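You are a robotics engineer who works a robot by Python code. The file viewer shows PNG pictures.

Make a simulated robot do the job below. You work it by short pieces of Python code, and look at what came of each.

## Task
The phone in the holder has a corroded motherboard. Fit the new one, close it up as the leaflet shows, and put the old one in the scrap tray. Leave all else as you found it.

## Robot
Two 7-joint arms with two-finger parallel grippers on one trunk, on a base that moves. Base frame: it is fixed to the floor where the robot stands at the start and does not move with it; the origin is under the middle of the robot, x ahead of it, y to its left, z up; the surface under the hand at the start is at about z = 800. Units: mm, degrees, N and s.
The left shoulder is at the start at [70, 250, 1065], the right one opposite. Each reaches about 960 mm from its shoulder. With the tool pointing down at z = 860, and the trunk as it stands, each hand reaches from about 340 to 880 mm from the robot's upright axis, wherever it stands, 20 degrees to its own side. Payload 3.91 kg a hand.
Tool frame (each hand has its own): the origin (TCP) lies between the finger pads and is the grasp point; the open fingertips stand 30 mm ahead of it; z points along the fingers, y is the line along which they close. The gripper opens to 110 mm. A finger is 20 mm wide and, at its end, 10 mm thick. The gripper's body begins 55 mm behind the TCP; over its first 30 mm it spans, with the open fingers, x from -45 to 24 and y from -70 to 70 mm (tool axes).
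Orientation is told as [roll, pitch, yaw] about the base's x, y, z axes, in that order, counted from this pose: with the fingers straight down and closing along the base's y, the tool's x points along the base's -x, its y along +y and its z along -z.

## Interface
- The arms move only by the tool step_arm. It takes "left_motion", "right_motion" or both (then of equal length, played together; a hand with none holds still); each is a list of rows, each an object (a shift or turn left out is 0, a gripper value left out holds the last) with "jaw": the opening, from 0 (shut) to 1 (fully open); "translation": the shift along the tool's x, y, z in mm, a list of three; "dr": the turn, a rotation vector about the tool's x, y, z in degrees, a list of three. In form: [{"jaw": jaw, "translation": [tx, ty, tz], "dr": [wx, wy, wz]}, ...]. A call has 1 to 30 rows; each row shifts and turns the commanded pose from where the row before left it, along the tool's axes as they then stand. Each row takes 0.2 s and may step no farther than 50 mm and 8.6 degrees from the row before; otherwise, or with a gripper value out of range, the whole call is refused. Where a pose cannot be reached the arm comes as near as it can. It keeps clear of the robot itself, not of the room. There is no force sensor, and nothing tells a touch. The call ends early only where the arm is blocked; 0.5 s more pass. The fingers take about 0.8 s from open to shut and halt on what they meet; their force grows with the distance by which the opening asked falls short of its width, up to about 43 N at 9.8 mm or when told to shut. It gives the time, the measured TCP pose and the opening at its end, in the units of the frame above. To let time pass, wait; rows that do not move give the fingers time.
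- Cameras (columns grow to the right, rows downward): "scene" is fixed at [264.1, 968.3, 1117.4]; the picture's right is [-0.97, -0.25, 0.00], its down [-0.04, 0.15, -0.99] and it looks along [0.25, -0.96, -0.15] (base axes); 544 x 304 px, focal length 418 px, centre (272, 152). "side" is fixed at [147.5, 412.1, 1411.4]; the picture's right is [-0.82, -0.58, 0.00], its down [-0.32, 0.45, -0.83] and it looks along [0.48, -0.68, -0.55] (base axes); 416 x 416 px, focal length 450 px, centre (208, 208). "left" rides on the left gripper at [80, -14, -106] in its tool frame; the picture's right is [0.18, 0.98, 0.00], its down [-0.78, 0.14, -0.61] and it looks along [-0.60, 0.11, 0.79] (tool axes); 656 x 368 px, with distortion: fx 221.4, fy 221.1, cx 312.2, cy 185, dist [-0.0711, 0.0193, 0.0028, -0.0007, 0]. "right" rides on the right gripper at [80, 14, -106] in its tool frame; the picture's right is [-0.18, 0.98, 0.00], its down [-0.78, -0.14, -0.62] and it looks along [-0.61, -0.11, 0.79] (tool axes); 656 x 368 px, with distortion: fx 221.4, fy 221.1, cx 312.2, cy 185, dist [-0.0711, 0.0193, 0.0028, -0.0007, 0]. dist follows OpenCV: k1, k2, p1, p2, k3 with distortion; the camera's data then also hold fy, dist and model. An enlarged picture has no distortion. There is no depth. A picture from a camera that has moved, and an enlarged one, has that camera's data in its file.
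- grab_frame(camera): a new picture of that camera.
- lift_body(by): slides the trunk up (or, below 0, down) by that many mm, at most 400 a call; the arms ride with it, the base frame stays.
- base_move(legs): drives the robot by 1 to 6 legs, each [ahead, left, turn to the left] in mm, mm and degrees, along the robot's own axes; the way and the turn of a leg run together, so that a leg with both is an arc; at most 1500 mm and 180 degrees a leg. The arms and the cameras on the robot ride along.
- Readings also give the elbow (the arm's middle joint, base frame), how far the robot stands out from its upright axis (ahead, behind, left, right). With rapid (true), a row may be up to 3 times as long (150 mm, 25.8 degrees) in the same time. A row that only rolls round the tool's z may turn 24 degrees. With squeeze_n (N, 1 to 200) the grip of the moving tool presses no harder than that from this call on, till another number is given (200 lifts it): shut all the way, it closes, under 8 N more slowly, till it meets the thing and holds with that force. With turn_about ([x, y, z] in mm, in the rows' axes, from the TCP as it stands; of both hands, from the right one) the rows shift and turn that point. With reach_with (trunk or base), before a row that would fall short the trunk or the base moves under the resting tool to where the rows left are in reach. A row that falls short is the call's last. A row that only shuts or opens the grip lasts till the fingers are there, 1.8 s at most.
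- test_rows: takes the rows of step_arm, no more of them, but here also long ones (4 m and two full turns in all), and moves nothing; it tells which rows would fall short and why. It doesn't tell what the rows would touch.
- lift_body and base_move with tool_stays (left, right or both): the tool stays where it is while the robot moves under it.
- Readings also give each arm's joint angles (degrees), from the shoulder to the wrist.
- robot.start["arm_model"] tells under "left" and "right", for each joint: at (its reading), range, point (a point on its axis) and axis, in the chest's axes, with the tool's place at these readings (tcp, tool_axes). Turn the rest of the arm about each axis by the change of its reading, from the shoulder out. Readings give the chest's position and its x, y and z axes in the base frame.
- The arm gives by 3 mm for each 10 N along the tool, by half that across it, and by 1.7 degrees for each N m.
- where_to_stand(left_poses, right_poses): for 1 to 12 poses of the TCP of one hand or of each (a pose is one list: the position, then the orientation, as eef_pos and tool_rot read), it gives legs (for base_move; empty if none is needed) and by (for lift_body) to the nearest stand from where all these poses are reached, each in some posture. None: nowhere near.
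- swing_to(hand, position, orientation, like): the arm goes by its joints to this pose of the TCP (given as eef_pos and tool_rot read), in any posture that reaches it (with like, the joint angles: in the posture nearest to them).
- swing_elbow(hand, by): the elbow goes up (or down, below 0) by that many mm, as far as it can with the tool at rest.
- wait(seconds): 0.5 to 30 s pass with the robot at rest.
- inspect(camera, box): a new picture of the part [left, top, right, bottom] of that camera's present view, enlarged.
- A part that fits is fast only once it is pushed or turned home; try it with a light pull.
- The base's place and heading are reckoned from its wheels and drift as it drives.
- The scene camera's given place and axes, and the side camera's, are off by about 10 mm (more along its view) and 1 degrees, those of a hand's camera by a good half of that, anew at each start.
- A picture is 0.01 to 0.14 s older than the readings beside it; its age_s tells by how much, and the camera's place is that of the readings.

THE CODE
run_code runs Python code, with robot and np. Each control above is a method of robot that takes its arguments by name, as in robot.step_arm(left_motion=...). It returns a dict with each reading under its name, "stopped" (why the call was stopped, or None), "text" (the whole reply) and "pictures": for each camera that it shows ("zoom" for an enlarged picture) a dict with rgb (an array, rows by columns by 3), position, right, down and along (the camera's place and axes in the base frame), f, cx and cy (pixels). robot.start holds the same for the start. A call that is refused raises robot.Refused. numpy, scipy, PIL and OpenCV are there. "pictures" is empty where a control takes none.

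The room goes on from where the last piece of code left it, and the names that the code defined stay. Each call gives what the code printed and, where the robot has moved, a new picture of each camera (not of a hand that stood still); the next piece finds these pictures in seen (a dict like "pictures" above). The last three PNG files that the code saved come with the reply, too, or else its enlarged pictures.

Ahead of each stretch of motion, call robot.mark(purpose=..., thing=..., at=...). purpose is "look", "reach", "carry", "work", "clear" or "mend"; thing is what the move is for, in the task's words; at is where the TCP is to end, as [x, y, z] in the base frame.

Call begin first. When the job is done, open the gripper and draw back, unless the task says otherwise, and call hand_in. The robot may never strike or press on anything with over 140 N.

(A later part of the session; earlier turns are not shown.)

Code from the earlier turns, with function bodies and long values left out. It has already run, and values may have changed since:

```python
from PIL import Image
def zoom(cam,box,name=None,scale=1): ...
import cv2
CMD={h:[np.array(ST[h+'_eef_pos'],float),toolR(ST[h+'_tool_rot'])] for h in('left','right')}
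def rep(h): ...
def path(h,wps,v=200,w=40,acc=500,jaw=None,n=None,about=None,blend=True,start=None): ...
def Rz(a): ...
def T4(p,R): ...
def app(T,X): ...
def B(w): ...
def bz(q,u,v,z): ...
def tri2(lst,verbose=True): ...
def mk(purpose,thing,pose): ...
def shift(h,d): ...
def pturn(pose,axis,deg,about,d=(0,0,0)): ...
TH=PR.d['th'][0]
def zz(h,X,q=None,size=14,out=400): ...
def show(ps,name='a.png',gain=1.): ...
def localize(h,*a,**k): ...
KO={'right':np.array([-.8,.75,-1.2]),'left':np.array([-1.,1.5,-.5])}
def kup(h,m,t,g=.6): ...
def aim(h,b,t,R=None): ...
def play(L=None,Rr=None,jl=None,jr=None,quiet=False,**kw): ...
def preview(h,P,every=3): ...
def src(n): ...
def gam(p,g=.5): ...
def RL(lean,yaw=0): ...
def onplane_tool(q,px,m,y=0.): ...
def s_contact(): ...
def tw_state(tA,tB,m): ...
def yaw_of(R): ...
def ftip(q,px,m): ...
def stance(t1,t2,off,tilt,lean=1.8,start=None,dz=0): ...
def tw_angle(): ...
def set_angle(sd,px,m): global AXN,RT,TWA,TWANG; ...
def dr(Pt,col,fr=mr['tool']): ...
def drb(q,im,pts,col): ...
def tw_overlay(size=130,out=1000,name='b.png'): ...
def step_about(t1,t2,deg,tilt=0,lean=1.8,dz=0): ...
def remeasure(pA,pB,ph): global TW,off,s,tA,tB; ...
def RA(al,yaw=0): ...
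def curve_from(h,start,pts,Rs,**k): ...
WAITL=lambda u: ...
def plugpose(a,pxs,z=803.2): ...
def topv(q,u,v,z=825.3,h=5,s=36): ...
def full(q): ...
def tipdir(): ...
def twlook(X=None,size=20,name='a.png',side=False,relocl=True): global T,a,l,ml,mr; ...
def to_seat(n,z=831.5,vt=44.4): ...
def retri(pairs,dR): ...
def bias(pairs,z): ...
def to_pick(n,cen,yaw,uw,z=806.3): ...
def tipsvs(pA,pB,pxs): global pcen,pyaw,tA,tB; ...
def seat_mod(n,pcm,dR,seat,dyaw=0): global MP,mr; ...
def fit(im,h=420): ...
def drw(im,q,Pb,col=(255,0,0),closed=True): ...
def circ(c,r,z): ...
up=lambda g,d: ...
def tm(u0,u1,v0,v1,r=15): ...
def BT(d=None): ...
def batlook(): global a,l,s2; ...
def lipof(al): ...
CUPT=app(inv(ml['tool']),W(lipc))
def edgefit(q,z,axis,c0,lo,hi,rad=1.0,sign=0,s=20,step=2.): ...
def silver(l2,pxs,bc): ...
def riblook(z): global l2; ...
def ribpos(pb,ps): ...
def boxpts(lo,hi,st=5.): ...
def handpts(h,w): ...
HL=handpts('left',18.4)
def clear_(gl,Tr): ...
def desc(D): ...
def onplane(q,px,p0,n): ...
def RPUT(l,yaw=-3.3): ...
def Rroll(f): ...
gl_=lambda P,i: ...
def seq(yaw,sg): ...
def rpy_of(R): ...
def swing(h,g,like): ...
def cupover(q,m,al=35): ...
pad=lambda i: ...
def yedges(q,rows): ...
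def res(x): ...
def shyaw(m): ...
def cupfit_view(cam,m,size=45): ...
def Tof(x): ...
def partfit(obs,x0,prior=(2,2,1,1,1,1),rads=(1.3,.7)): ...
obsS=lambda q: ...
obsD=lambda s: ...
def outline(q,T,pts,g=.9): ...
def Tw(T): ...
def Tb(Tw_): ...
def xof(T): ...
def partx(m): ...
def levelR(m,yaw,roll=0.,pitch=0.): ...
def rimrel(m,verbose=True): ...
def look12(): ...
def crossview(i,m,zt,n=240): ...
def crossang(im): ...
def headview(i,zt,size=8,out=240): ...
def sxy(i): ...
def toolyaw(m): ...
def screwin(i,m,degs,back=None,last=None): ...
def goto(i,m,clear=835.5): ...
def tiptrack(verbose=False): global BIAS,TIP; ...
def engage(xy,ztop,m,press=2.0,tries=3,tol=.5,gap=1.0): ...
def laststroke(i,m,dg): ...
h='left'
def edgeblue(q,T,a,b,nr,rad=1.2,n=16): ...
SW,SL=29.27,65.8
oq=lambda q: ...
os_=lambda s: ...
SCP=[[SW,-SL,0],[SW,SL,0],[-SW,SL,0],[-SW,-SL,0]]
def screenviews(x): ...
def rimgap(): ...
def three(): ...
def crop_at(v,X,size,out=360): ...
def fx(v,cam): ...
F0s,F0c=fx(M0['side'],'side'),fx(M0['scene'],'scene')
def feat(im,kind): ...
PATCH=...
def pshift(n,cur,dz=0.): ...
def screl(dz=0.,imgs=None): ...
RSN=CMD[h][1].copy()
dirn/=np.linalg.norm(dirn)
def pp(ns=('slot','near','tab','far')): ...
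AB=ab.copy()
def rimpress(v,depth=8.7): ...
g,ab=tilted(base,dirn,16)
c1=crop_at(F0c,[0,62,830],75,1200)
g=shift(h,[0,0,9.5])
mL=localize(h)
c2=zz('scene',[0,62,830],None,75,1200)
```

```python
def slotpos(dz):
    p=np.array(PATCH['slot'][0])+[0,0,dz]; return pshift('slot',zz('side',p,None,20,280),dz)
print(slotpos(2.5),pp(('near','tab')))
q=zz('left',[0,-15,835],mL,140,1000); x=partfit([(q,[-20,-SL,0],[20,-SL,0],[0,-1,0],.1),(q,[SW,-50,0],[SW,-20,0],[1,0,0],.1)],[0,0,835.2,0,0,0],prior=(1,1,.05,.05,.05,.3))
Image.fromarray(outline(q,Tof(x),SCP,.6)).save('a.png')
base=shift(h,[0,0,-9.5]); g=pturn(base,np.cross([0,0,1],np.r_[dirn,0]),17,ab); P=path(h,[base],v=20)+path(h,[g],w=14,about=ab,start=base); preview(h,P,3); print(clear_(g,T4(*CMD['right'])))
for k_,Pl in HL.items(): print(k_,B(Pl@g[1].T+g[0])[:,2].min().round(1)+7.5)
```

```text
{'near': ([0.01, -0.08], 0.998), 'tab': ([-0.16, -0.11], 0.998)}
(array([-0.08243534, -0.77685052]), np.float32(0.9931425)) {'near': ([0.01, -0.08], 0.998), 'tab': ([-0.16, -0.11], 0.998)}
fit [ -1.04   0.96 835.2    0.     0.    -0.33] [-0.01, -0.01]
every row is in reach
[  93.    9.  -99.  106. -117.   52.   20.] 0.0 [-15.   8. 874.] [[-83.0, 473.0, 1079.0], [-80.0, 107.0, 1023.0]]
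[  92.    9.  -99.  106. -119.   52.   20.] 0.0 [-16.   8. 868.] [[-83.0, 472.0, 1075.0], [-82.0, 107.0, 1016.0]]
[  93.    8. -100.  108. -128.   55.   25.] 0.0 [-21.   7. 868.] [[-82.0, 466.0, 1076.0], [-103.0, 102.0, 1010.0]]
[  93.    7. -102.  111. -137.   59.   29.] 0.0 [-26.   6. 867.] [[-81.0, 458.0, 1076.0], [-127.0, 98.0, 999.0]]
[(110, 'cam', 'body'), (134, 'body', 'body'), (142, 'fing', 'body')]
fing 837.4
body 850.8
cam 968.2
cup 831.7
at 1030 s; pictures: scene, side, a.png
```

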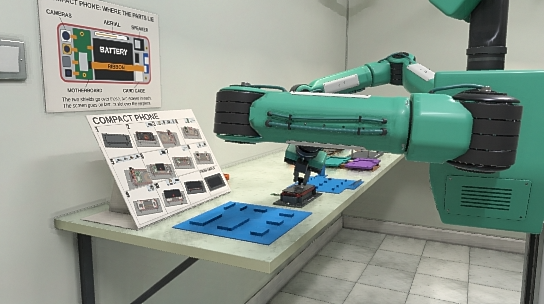

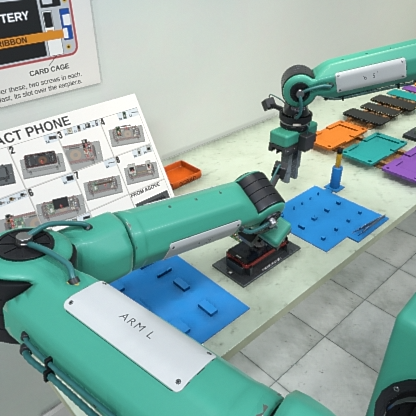

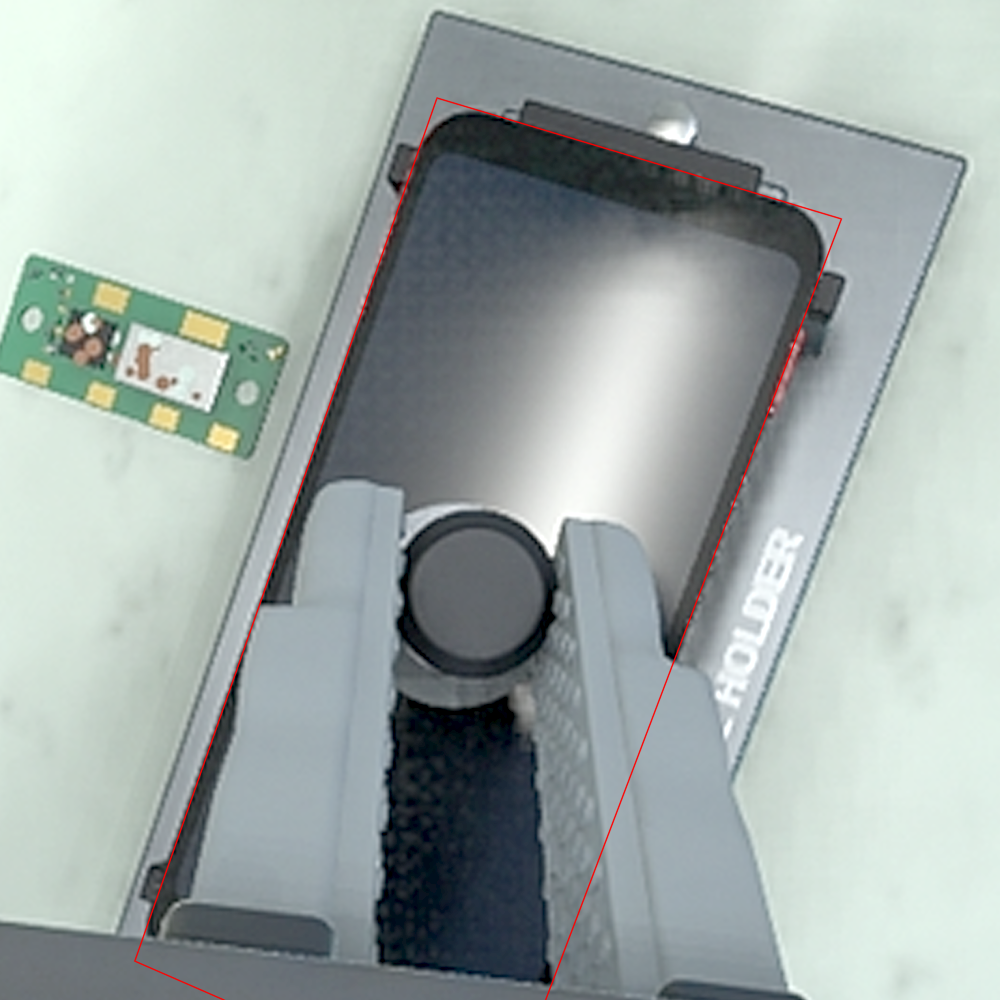

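```python
mk('mend','screen',shift(h,[.3,-.2,-5]))
g=shift(h,[.3,-.2,-2.2]); g2=shift(h,[.3,-.2,-4.6]); play([g,g2]); mL=localize(h); print(B(app(mL['tool'],ab)).round(2)); pp(('slot','near','tab')); rimgap()
```

```text
left t 1030.9 pos [ 479.  -242.2  876.9] rot [-20.4, 33.7, 78.0] w 18.3 err [-0.2  0.6  4.3] [-0.27 -0.13  0.01] q [93.1, 9.6, -98.3, 106.4, -117.6, 52.3, 20.6]
left loc n 10 1 78 med 0.06 0.06 0.2 sd 0.08 B [-14.23  11.36 877.  ] -cmd [0.68 3.33 4.4 ] [-0.38 -0.11  0.42]
[-12.95  -2.83 833.73]
{'slot': ([0.28, -2.68], 0.992), 'near': ([-0.21, 0.11], 0.997), 'tab': None}
at 1043 s; pictures: scene, side, a.png
```

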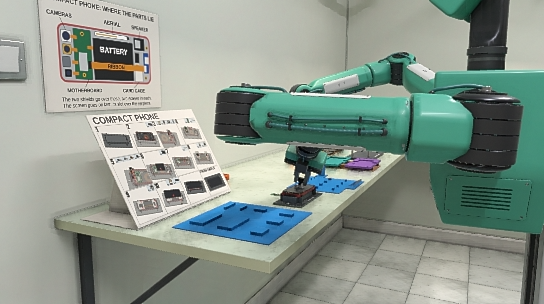

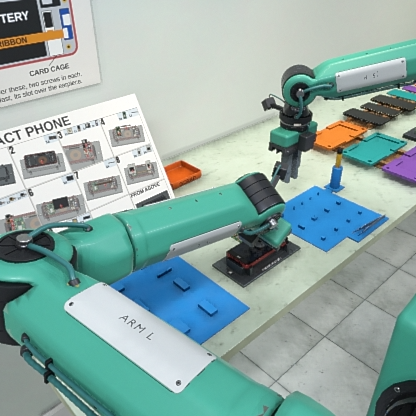

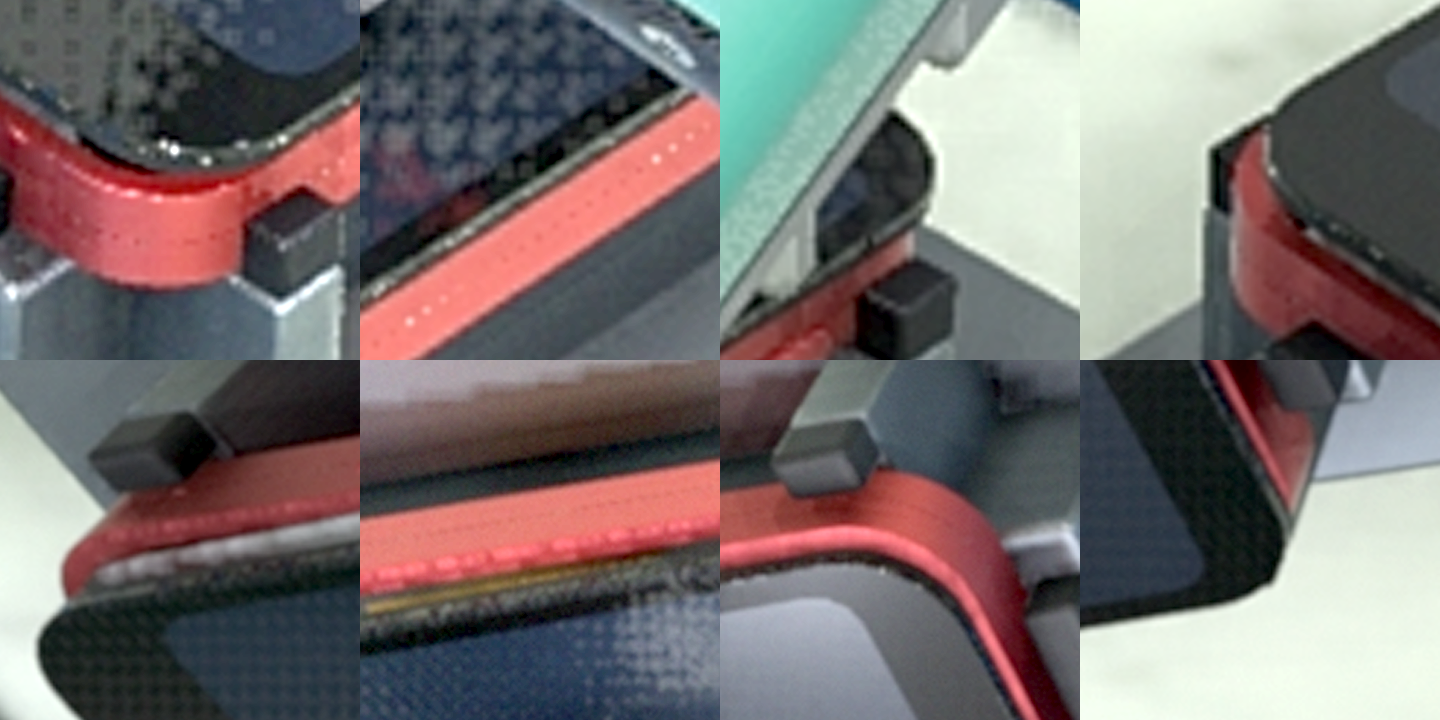

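```python
c2=zz('scene',[0,62,830],None,75,1200); Image.fromarray(gam(c2,.7)[300:800]).save('a.png')
mR=localize('right'); r1=zz('right',[25,35,831],mR,60,700); r2=zz('right',[25,-35,831],mR,60,700); show([gam(r1,.7),gam(r2,.7)],'b.png')
s1=zz('side',[0,50,831],None,75,1100); Image.fromarray(gam(s1,.7)).save('c.png'); rep('left')
```

```text
right loc n 21 1 67 med 0.05 0.11 0.1 sd 0.05 B [  67.7  -175.71  923.38] -cmd [-0.3   1.31  1.34] [-0.57 -0.15  0.25]
left t 1030.9 pos [ 479.  -242.2  876.9] rot [-20.4, 33.7, 78.0] w 18.3 err [-0.2  0.6  4.3] [-0.27 -0.13  0.01] q [93.1, 9.6, -98.3, 106.4, -117.6, 52.3, 20.6]
at 1058 s; pictures: a.png, b.png, c.png
```

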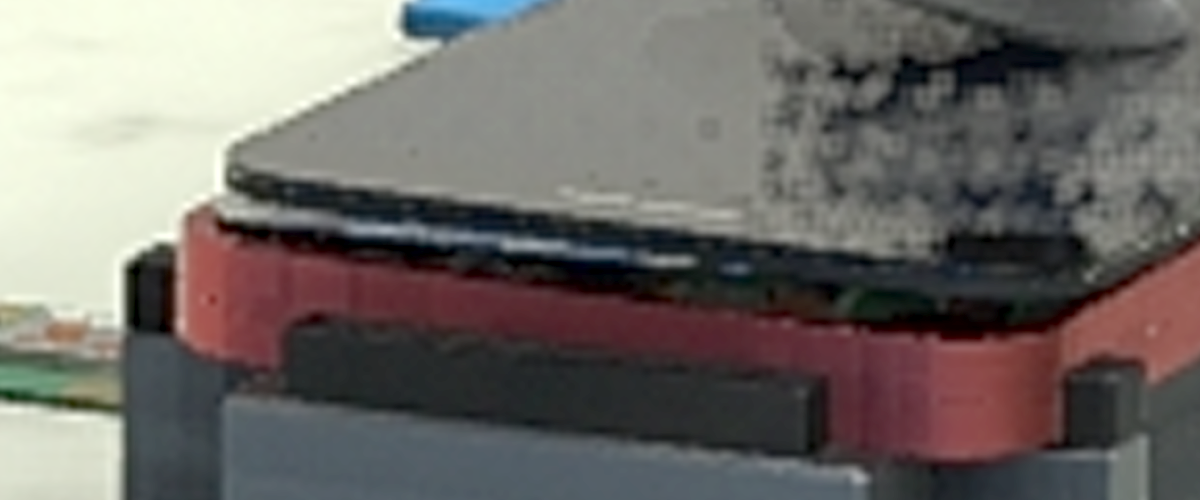

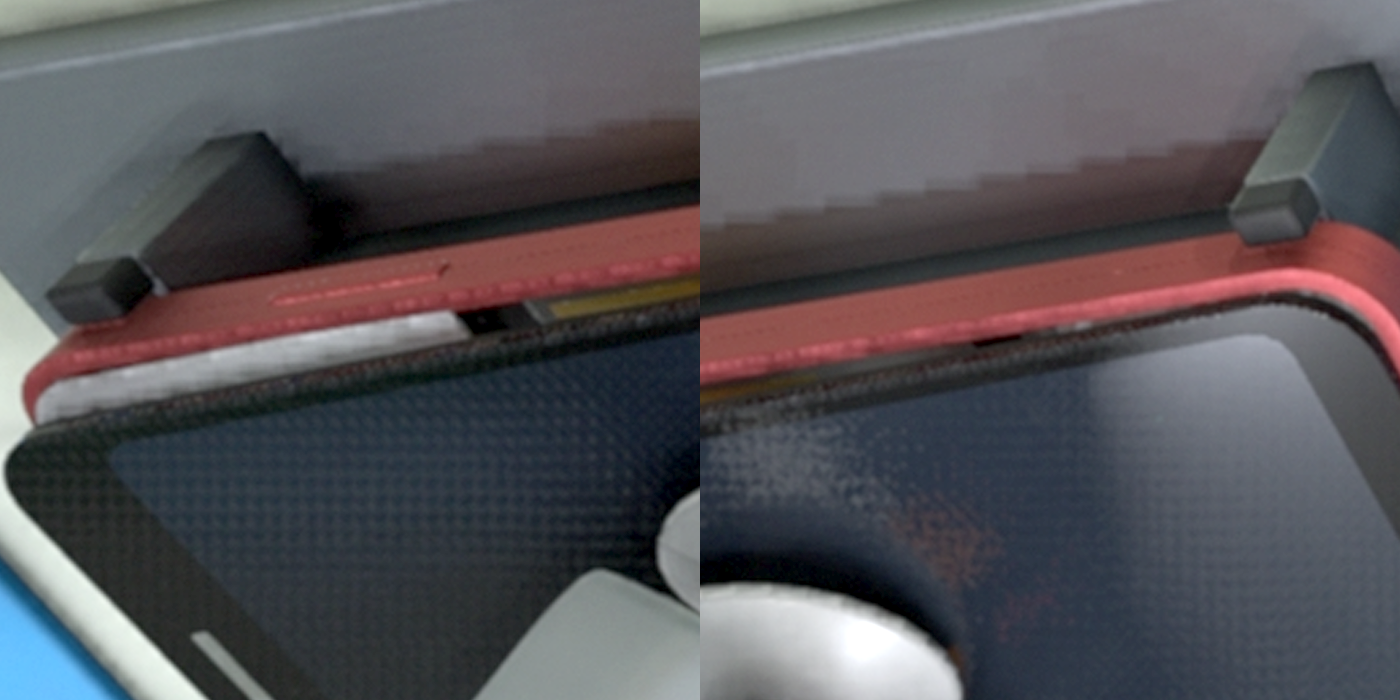

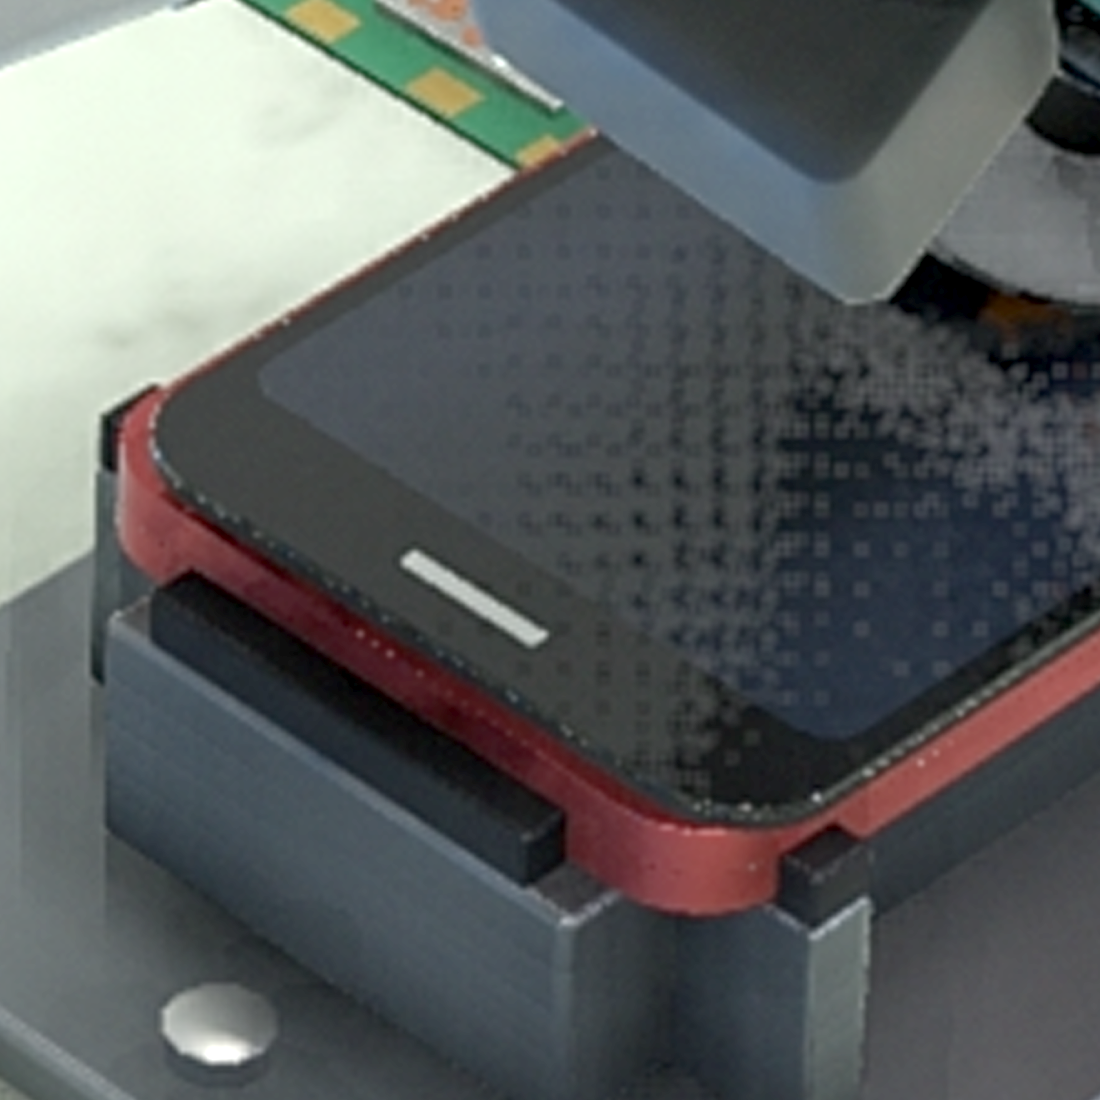

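```python
def series(cam,X,q,size,n=4,out=700): return [zz(cam,X,q,size,out) for _ in range(n)]
A=series('scene',[0,30,835],None,100); Bs=series('side',[0,10,830],None,150); Cr=series('right',[10,0,830],mR,150)
def dif(L): 
    a=np.array([cv2.GaussianBlur(k['rgb'].astype(np.float32),(0,0),2) for k in L]); a/=a.mean((1,2,3),keepdims=True)/100; return np.clip(a.std(0).mean(2)*25,0,255).astype(np.uint8)[...,None].repeat(3,2)
Image.fromarray(np.concatenate([np.concatenate([cv2.resize(gam(L[0],.7),(490,490)) for L in(A,Bs,Cr)],1),np.concatenate([cv2.resize(dif(L),(490,490)) for L in(A,Bs,Cr)],1)])).save('a.png')
X=tri2([(s1,474,597),(c2,650,300+205)])
X0=tri2([(crop_at(F0s,[0,60.8,832.7],20,280),140,135),(c1,607,420+128)])
```

```text
B [ -3.78  62.13 836.31] miss [0.42, 0.42]
B [  0.12  60.69 833.03] miss [0.0, 0.0]
at 1065 s; pictures: a.png
```

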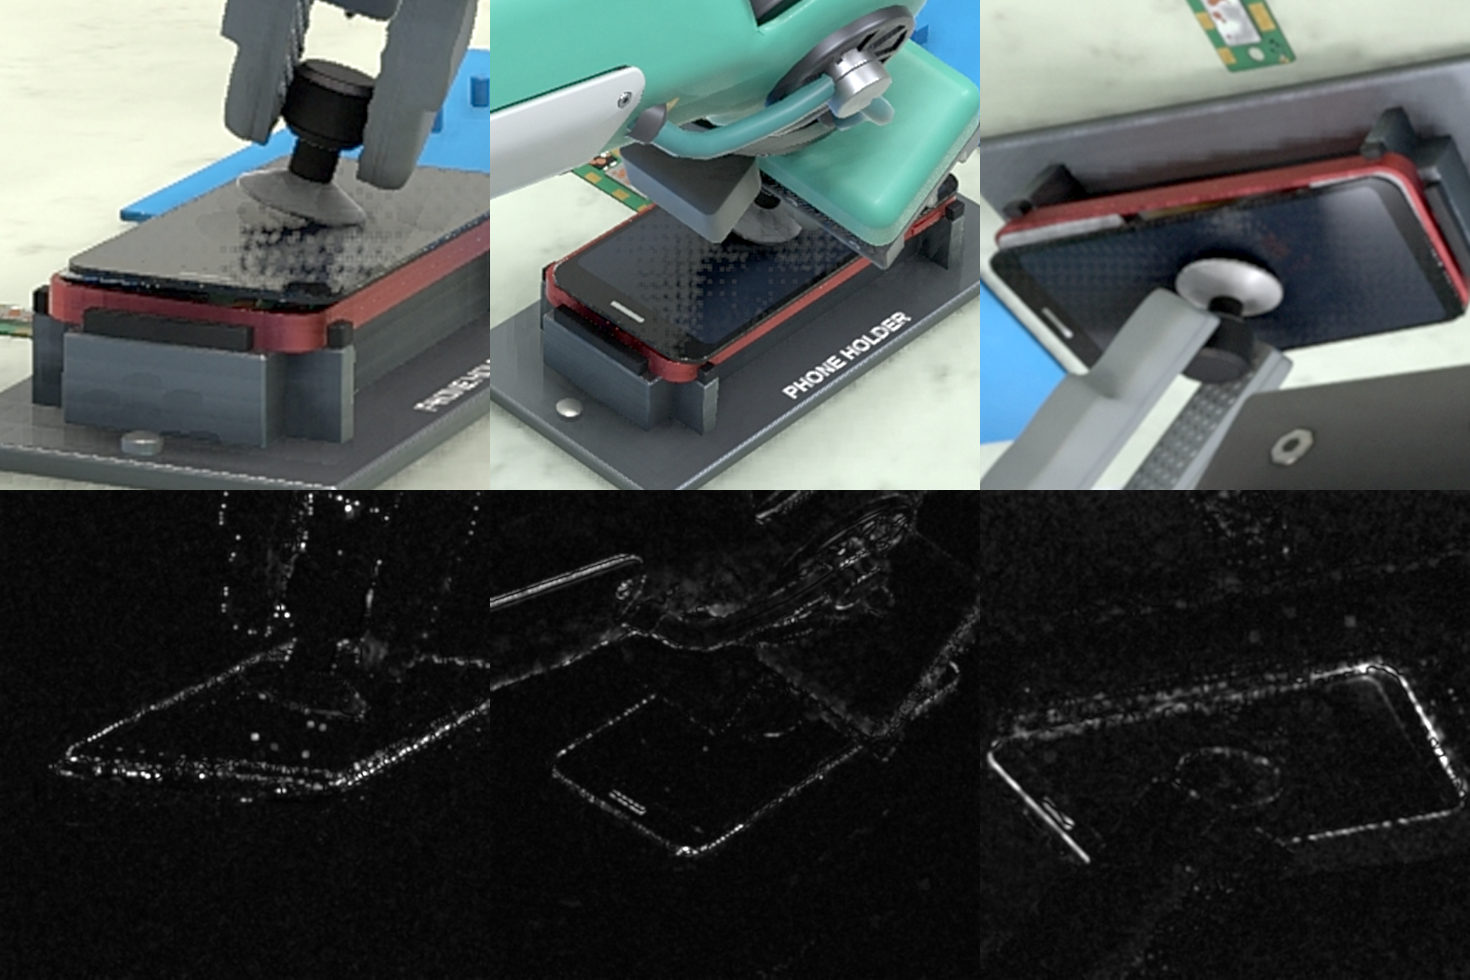

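```python
g=shift(h,[0,0,12]); mk('mend','screen',g); play(path(h,[g],v=20)); mL=localize(h); print(B(app(mL['tool'],ab)).round(2))
c2=zz('scene',[0,55,830],None,80,1400); Image.fromarray(gam(c2,.6)[250:950]).save('a.png')
r1=zz('right',[10,0,831],mR,150,1100); Image.fromarray(gam(r1,.7)[150:900]).save('b.png')
s1=zz('side',[0,10,831],None,150,1100); Image.fromarray(gam(s1,.7)).save('c.png')
```

```text
left t 1066.9 pos [ 480.1 -243.3  886.2] rot [-20.1, 33.6, 78.2] w 18.3 err [ 0.8 -0.5  1.6] [-0.12  0.1   0.04] q [95.2, 9.5, -98.7, 106.4, -115.4, 51.8, 20.6]
left loc n 10 2 76 med 0.04 0.3 0.07 sd 0.05 B [-13.63  11.6  885.4 ] -cmd [1.24 3.55 0.79] [-0.02  0.05  0.45]
[-12.45  -2.31 842.03]
at 1067 s; pictures: scene, left, side, a.png, b.png, c.png
```

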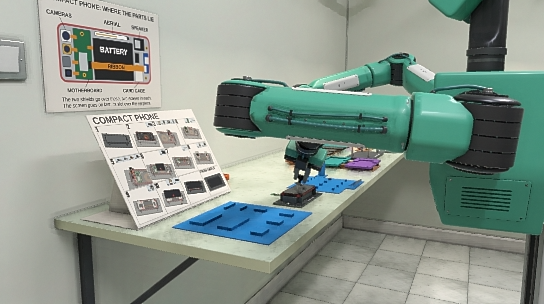

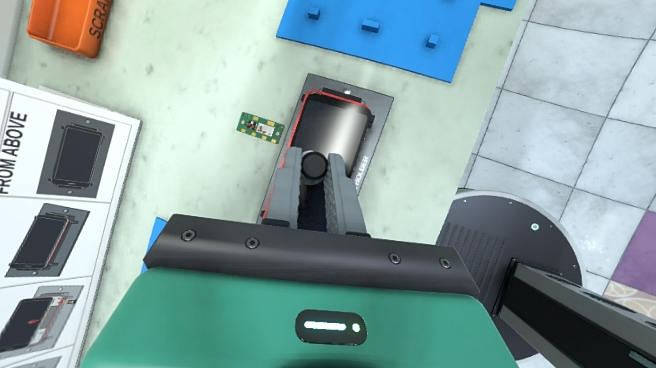

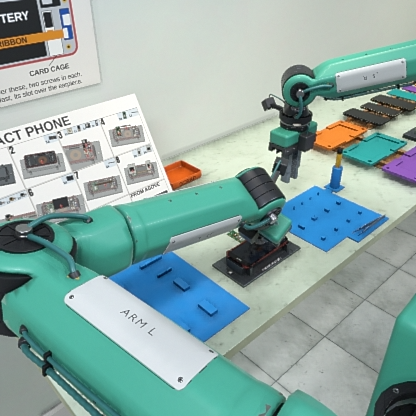

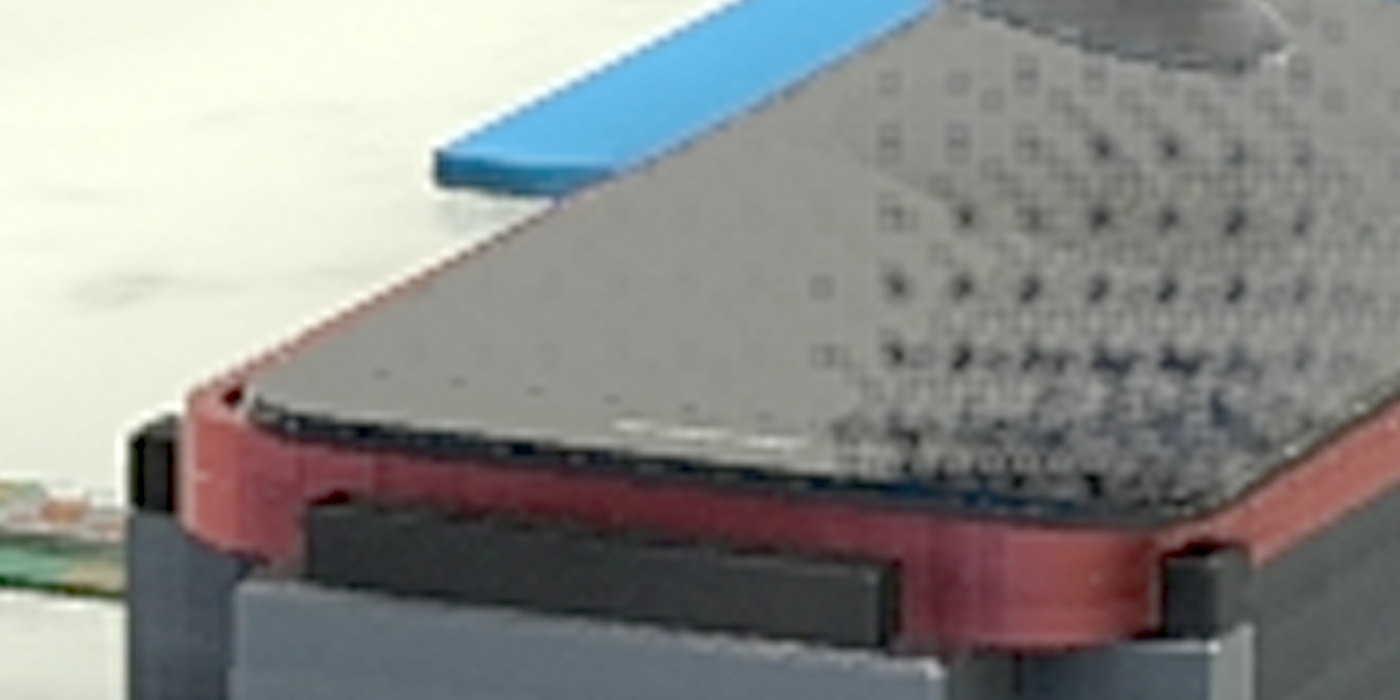

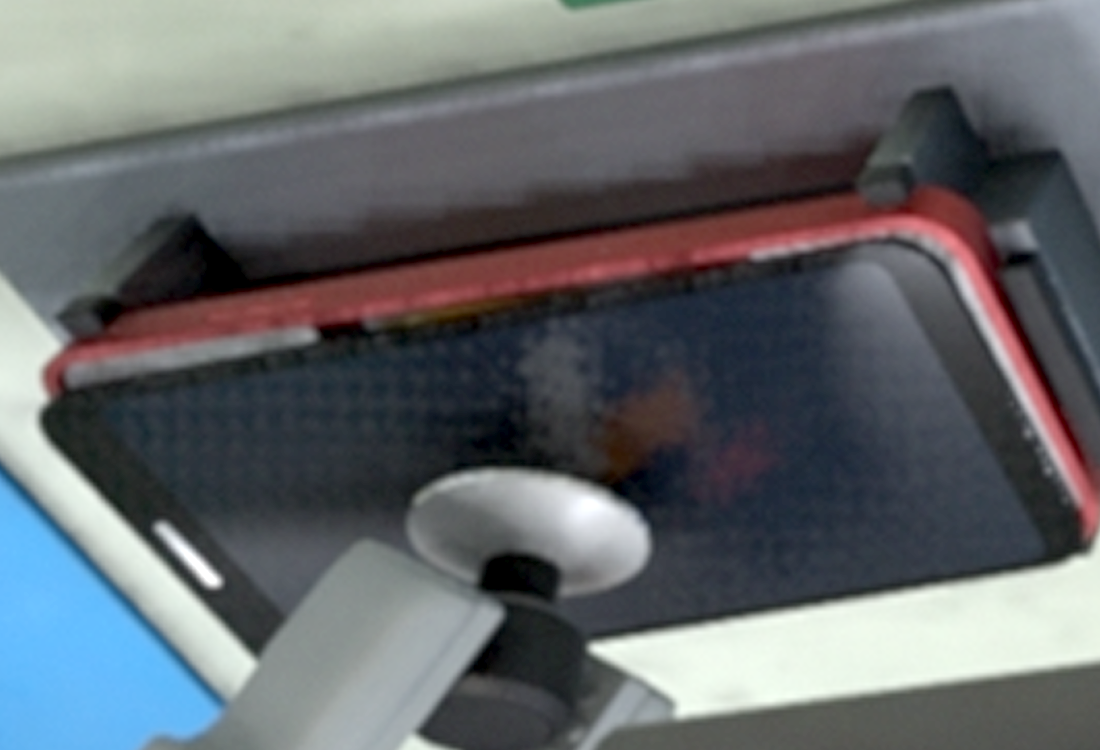

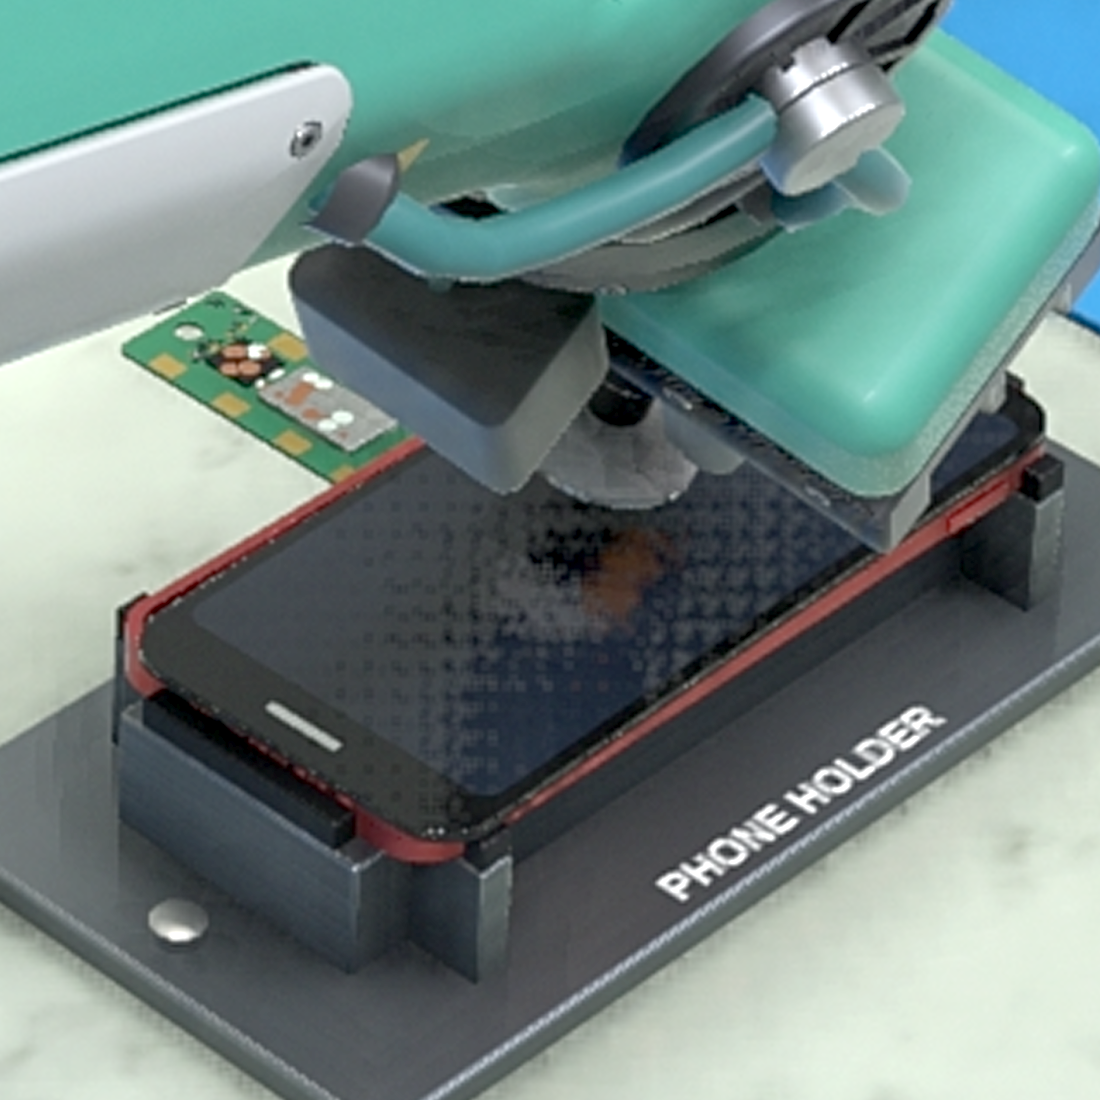

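```python
print(pp(('tab',)))
sl=bz(s1,304,726,832.85); print('slot',sl.round(2), bz(r1,188,150+555,832.85).round(2))
q=zz('left',[0,-15,833],mL,140,1000)
x=partfit([(q,[-20,-SL,0],[20,-SL,0],[0,-1,0],.1),(q,[SW,-50,0],[SW,-20,0],[1,0,0],.1)],[-3.3,3.5,832.8,0,0,0],prior=(1,1,.05,.05,.05,.3),rads=(1.6,.7))
show([cv2.resize(outline(q,Tof(x),SCP,.6),(750,750)),cv2.resize(outline(s1,Tof(x),SCP,.6),(750,750))])
```

```text
{'tab': ([-0.07, 0.68], 0.953)}
{'tab': ([-0.07, 0.68], 0.953)}
slot [ -4.58  63.2  832.88] [ -5.61  64.08 832.88]
fit [ -2.02   2.61 832.8   -0.     0.     0.35] [-0.0, 0.01]
at 1067 s; pictures: a.png
```

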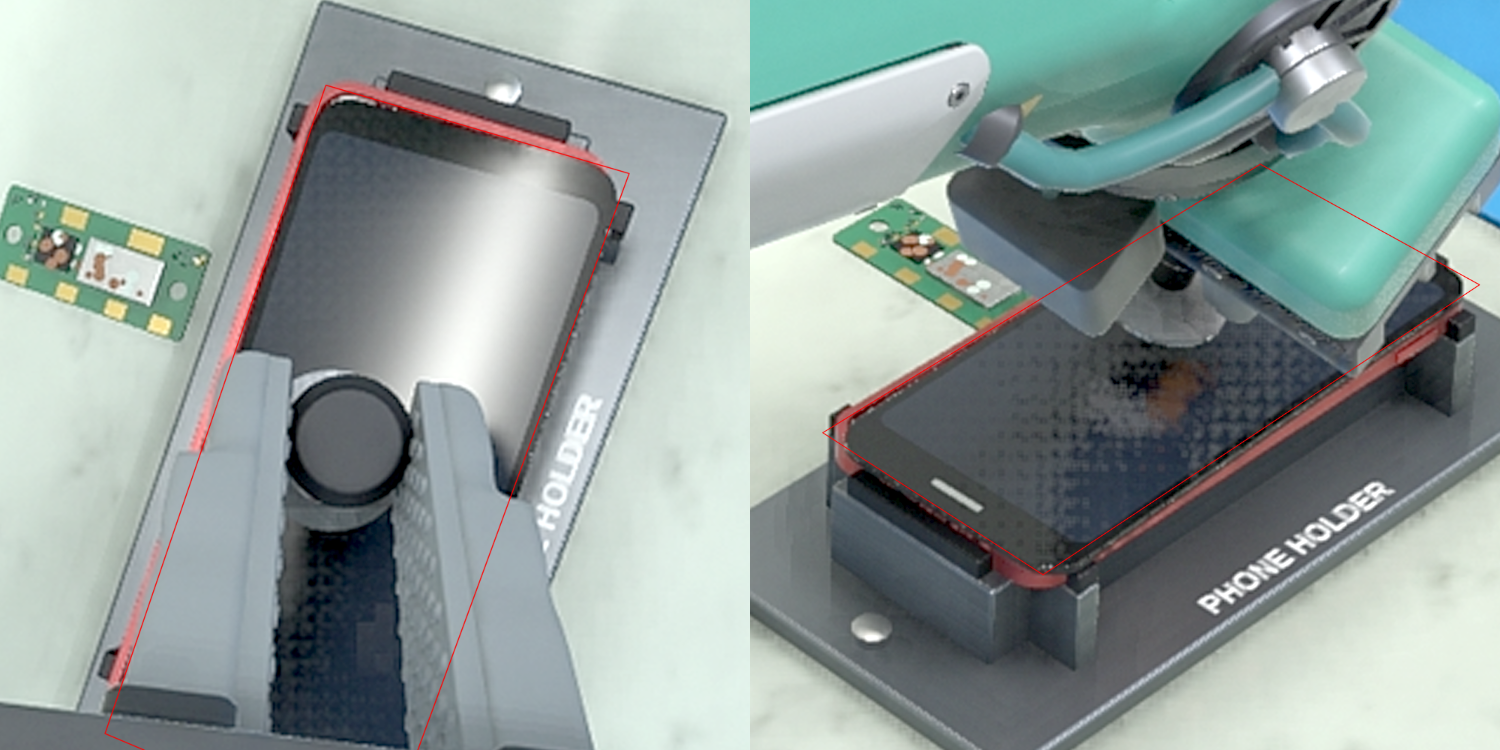

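```python
print(CUPT, AB, dirn, KO)
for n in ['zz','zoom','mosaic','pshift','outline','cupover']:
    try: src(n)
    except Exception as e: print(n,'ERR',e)
print(PATCH)
a=robot.grab_frame(camera='side')['pictures']['side']['rgb']; b=robot.grab_frame(camera='scene')['pictures']['scene']['rgb']; c=robot.grab_frame(camera='left')['pictures']['left']['rgb']
Image.fromarray(a).resize((832,832)).save('a.png'); Image.fromarray(b).resize((1088,608)).save('b.png'); Image.fromarray(c).resize((1312,736)).save('c.png')
```

```text
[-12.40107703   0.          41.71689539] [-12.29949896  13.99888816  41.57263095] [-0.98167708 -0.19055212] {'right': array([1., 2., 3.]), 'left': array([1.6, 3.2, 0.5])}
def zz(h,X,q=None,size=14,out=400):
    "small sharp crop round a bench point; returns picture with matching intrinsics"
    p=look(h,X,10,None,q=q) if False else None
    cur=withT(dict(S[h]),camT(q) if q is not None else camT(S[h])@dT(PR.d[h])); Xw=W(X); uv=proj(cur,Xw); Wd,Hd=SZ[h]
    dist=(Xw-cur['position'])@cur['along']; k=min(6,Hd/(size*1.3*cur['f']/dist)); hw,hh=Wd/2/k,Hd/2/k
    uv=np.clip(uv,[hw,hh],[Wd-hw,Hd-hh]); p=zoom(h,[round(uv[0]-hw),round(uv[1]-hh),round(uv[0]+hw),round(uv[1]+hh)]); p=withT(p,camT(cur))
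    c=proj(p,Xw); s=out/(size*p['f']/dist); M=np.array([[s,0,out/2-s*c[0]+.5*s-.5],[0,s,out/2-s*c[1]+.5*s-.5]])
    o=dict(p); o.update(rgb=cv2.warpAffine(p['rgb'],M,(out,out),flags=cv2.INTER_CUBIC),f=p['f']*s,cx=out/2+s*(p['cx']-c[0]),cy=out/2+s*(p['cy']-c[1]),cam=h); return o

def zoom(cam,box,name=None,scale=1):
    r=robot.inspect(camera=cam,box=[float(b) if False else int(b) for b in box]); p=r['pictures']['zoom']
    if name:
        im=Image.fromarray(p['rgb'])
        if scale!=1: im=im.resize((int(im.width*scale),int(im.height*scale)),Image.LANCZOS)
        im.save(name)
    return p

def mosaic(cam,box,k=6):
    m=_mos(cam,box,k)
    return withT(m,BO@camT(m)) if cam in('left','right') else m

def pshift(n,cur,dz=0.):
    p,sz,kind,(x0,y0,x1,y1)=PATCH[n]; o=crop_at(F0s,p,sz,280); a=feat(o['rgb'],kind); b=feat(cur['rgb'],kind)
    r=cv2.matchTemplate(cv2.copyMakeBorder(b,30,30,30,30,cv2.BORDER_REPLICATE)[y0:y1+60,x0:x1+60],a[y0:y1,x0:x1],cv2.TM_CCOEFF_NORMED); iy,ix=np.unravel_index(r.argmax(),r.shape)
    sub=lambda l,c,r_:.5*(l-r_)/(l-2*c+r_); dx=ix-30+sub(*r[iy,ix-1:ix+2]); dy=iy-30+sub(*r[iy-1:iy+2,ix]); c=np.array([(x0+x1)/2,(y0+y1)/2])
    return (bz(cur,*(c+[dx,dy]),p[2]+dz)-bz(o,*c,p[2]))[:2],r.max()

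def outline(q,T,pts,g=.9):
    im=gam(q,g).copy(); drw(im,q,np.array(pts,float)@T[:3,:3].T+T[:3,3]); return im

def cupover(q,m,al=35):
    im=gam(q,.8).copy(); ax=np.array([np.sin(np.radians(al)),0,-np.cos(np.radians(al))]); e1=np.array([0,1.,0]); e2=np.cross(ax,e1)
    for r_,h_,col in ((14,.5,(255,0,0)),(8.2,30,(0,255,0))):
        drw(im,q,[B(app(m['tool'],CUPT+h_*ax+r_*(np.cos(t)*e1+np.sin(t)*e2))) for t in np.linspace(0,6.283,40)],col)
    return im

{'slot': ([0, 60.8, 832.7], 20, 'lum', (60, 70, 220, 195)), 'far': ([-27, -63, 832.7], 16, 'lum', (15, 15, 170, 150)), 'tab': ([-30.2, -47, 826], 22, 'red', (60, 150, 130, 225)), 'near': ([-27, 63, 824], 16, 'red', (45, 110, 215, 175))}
at 1067 s; pictures: a.png, b.png, c.png
```

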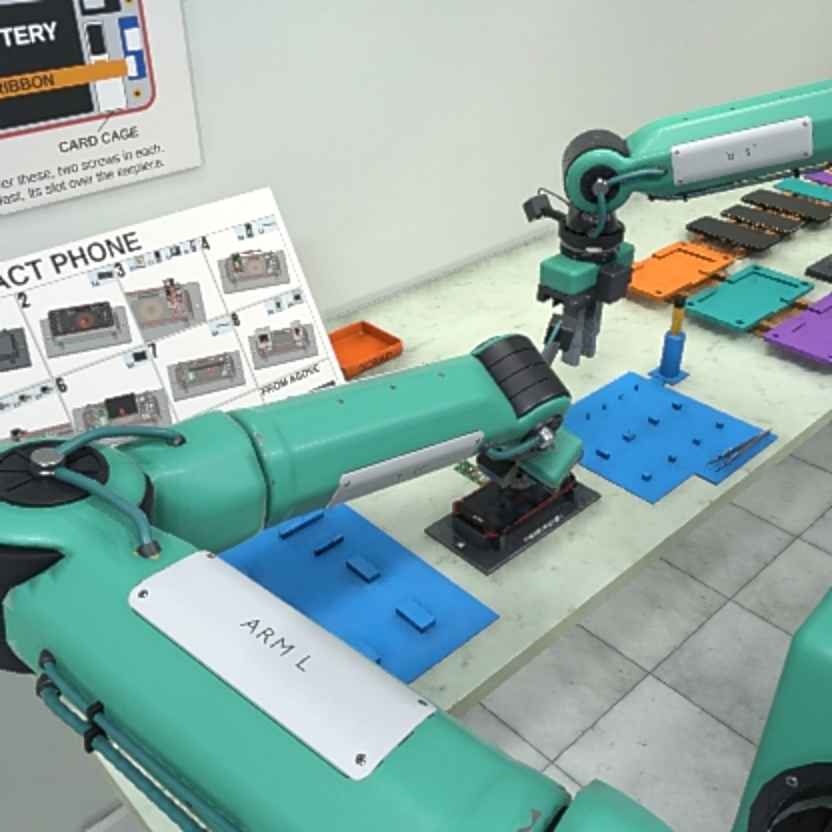

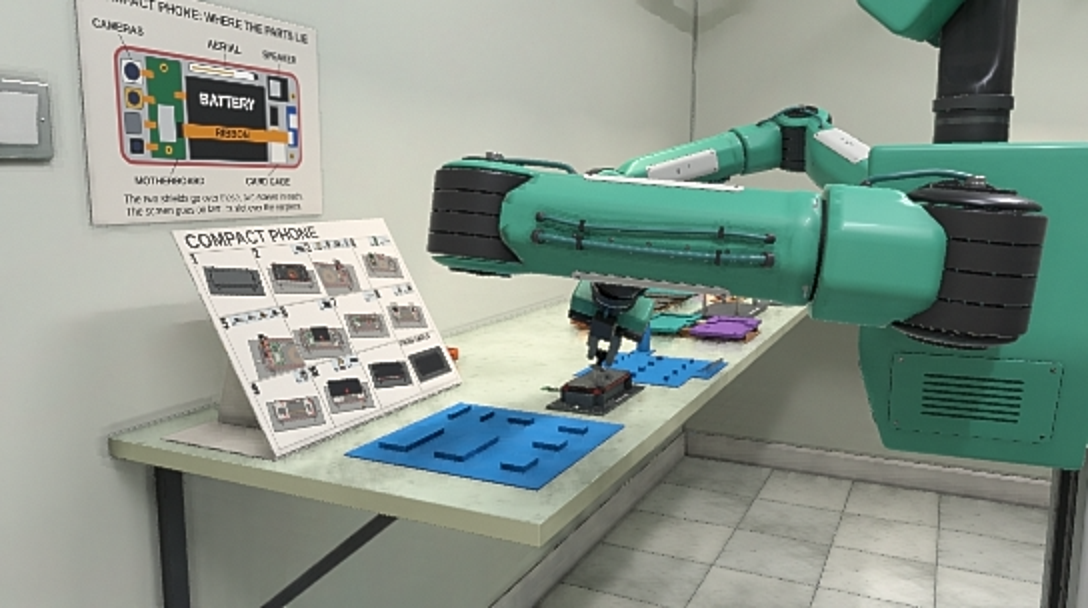

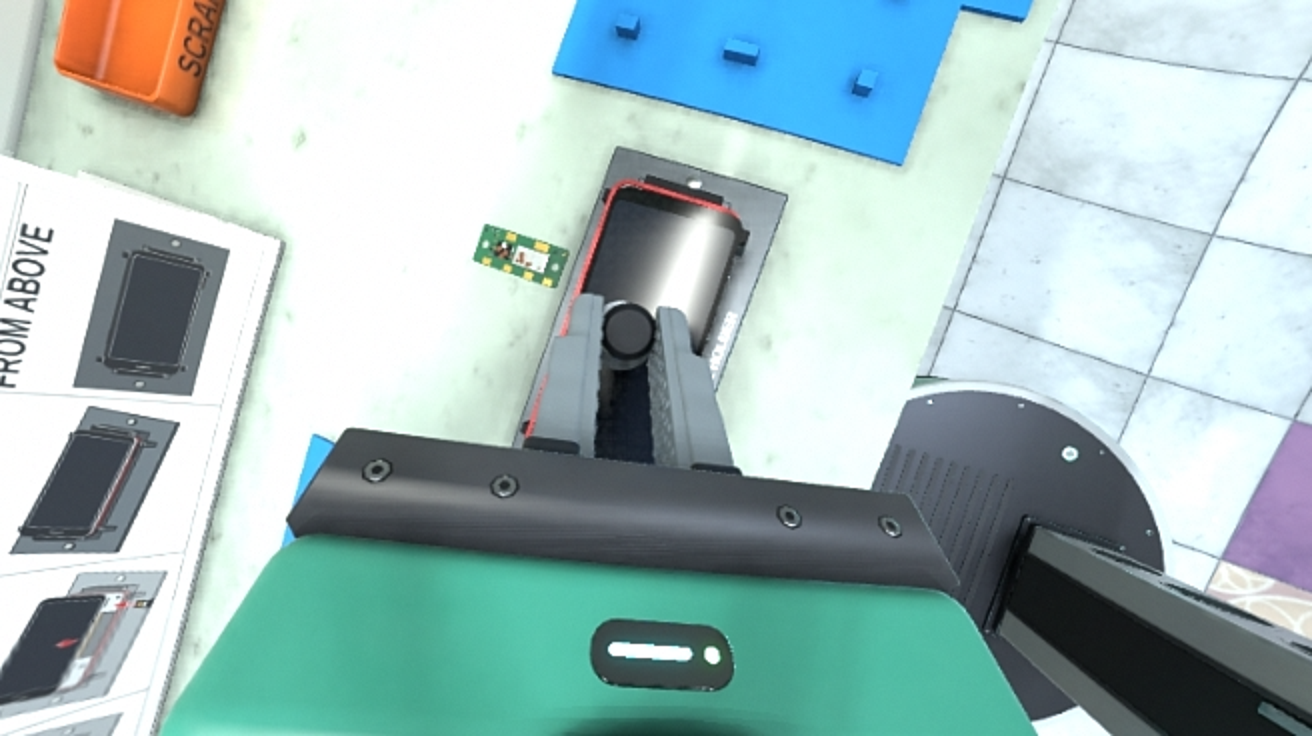

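```python
p=zoom('left',[0,230,130,368]); Image.fromarray(p['rgb']).save('a.png')
p=zoom('scene',[130,165,235,225]); Image.fromarray(p['rgb']).resize((1088,608),Image.LANCZOS).save('b.png')
print(p['rgb'].shape)
mL=localize('left'); print(B(app(mL['tool'],CUPT)),B(app(mL['tool'],AB)))
pp()
```

```text
(304, 544, 3)
left loc n 10 2 72 med 0.03 0.3 0.07 sd 0.06 B [-13.63  11.6  885.4 ] -cmd [1.24 3.56 0.79] [-0.02  0.05  0.45]
[  0.7351195    0.36725255 845.88577042] [-12.45665539  -2.30525559 842.03417654]
{'slot': None, 'near': ([0.35, 0.13], 0.994), 'tab': ([-0.08, 0.83], 0.959), 'far': None}
at 1067 s; pictures: a.png, b.png
```

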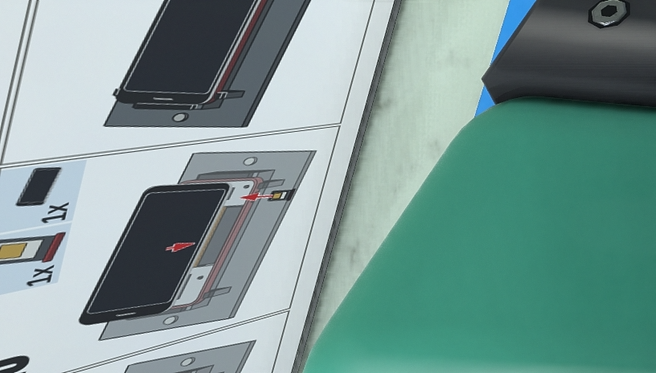

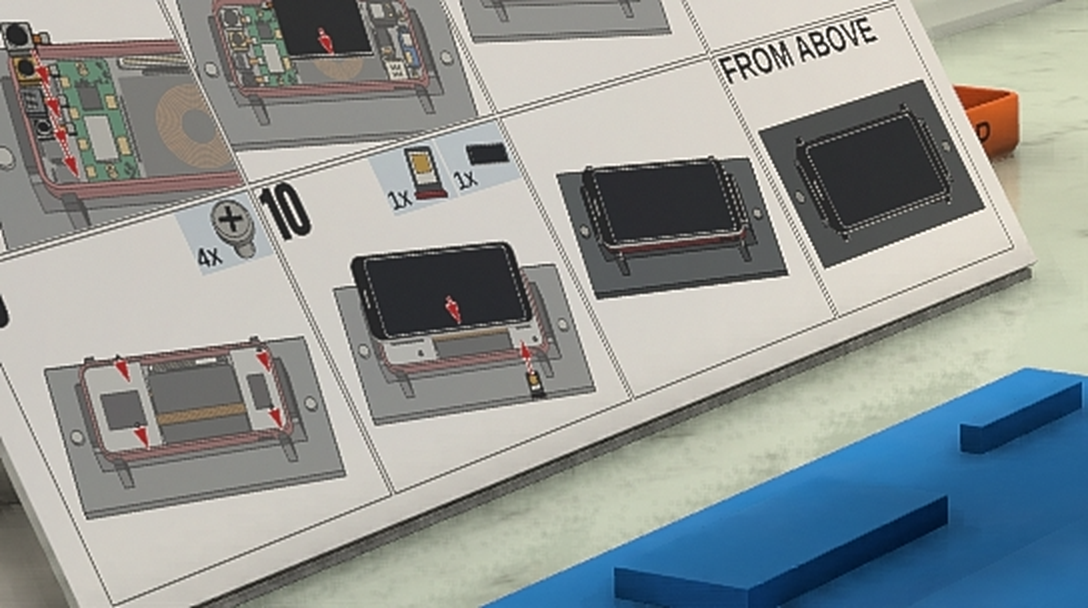

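```python
h='left'
KO['left']=np.array([1.4,3.3,.7])
g=aim(h,[-3.5,2.7,837.5],CUPT,RSN)
mk('mend','screen',g)
play(L=path(h,[g],v=40,w=25,about=CUPT))
mL=localize(h); kup(h,mL,CUPT); print(B(app(mL['tool'],CUPT)),KO)
ax=np.array([np.sin(np.radians(35)),0,-np.cos(np.radians(35))]); print('axis',Rz(-TH)@mL['tool'][:3,:3]@ax)
print(type(SCP),np.array(SCP).shape); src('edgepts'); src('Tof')
```

```text
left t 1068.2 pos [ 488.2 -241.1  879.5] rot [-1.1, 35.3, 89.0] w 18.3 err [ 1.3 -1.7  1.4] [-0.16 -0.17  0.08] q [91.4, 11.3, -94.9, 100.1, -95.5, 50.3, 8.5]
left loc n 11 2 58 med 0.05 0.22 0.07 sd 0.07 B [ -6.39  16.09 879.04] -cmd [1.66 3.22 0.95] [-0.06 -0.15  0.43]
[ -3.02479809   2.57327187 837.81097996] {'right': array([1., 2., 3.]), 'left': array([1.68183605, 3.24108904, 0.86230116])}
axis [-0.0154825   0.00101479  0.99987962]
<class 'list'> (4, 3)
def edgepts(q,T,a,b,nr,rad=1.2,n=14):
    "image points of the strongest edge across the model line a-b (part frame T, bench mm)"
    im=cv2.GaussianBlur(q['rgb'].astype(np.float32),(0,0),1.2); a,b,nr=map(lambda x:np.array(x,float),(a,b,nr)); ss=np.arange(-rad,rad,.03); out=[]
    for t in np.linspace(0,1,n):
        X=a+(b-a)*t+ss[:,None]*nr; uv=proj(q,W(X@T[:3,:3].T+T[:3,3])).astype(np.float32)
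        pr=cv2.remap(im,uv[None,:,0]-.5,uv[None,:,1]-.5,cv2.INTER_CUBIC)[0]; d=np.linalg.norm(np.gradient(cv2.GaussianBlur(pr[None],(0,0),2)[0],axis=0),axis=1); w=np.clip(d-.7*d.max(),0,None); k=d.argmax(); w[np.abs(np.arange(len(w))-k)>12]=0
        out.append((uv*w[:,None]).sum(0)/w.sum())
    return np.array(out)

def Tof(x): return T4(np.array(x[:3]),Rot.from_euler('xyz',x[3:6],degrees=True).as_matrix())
at 1068 s; pictures: scene, left, side, 14542_zoom.png, 14543_zoom.png, 14544_zoom.png
```

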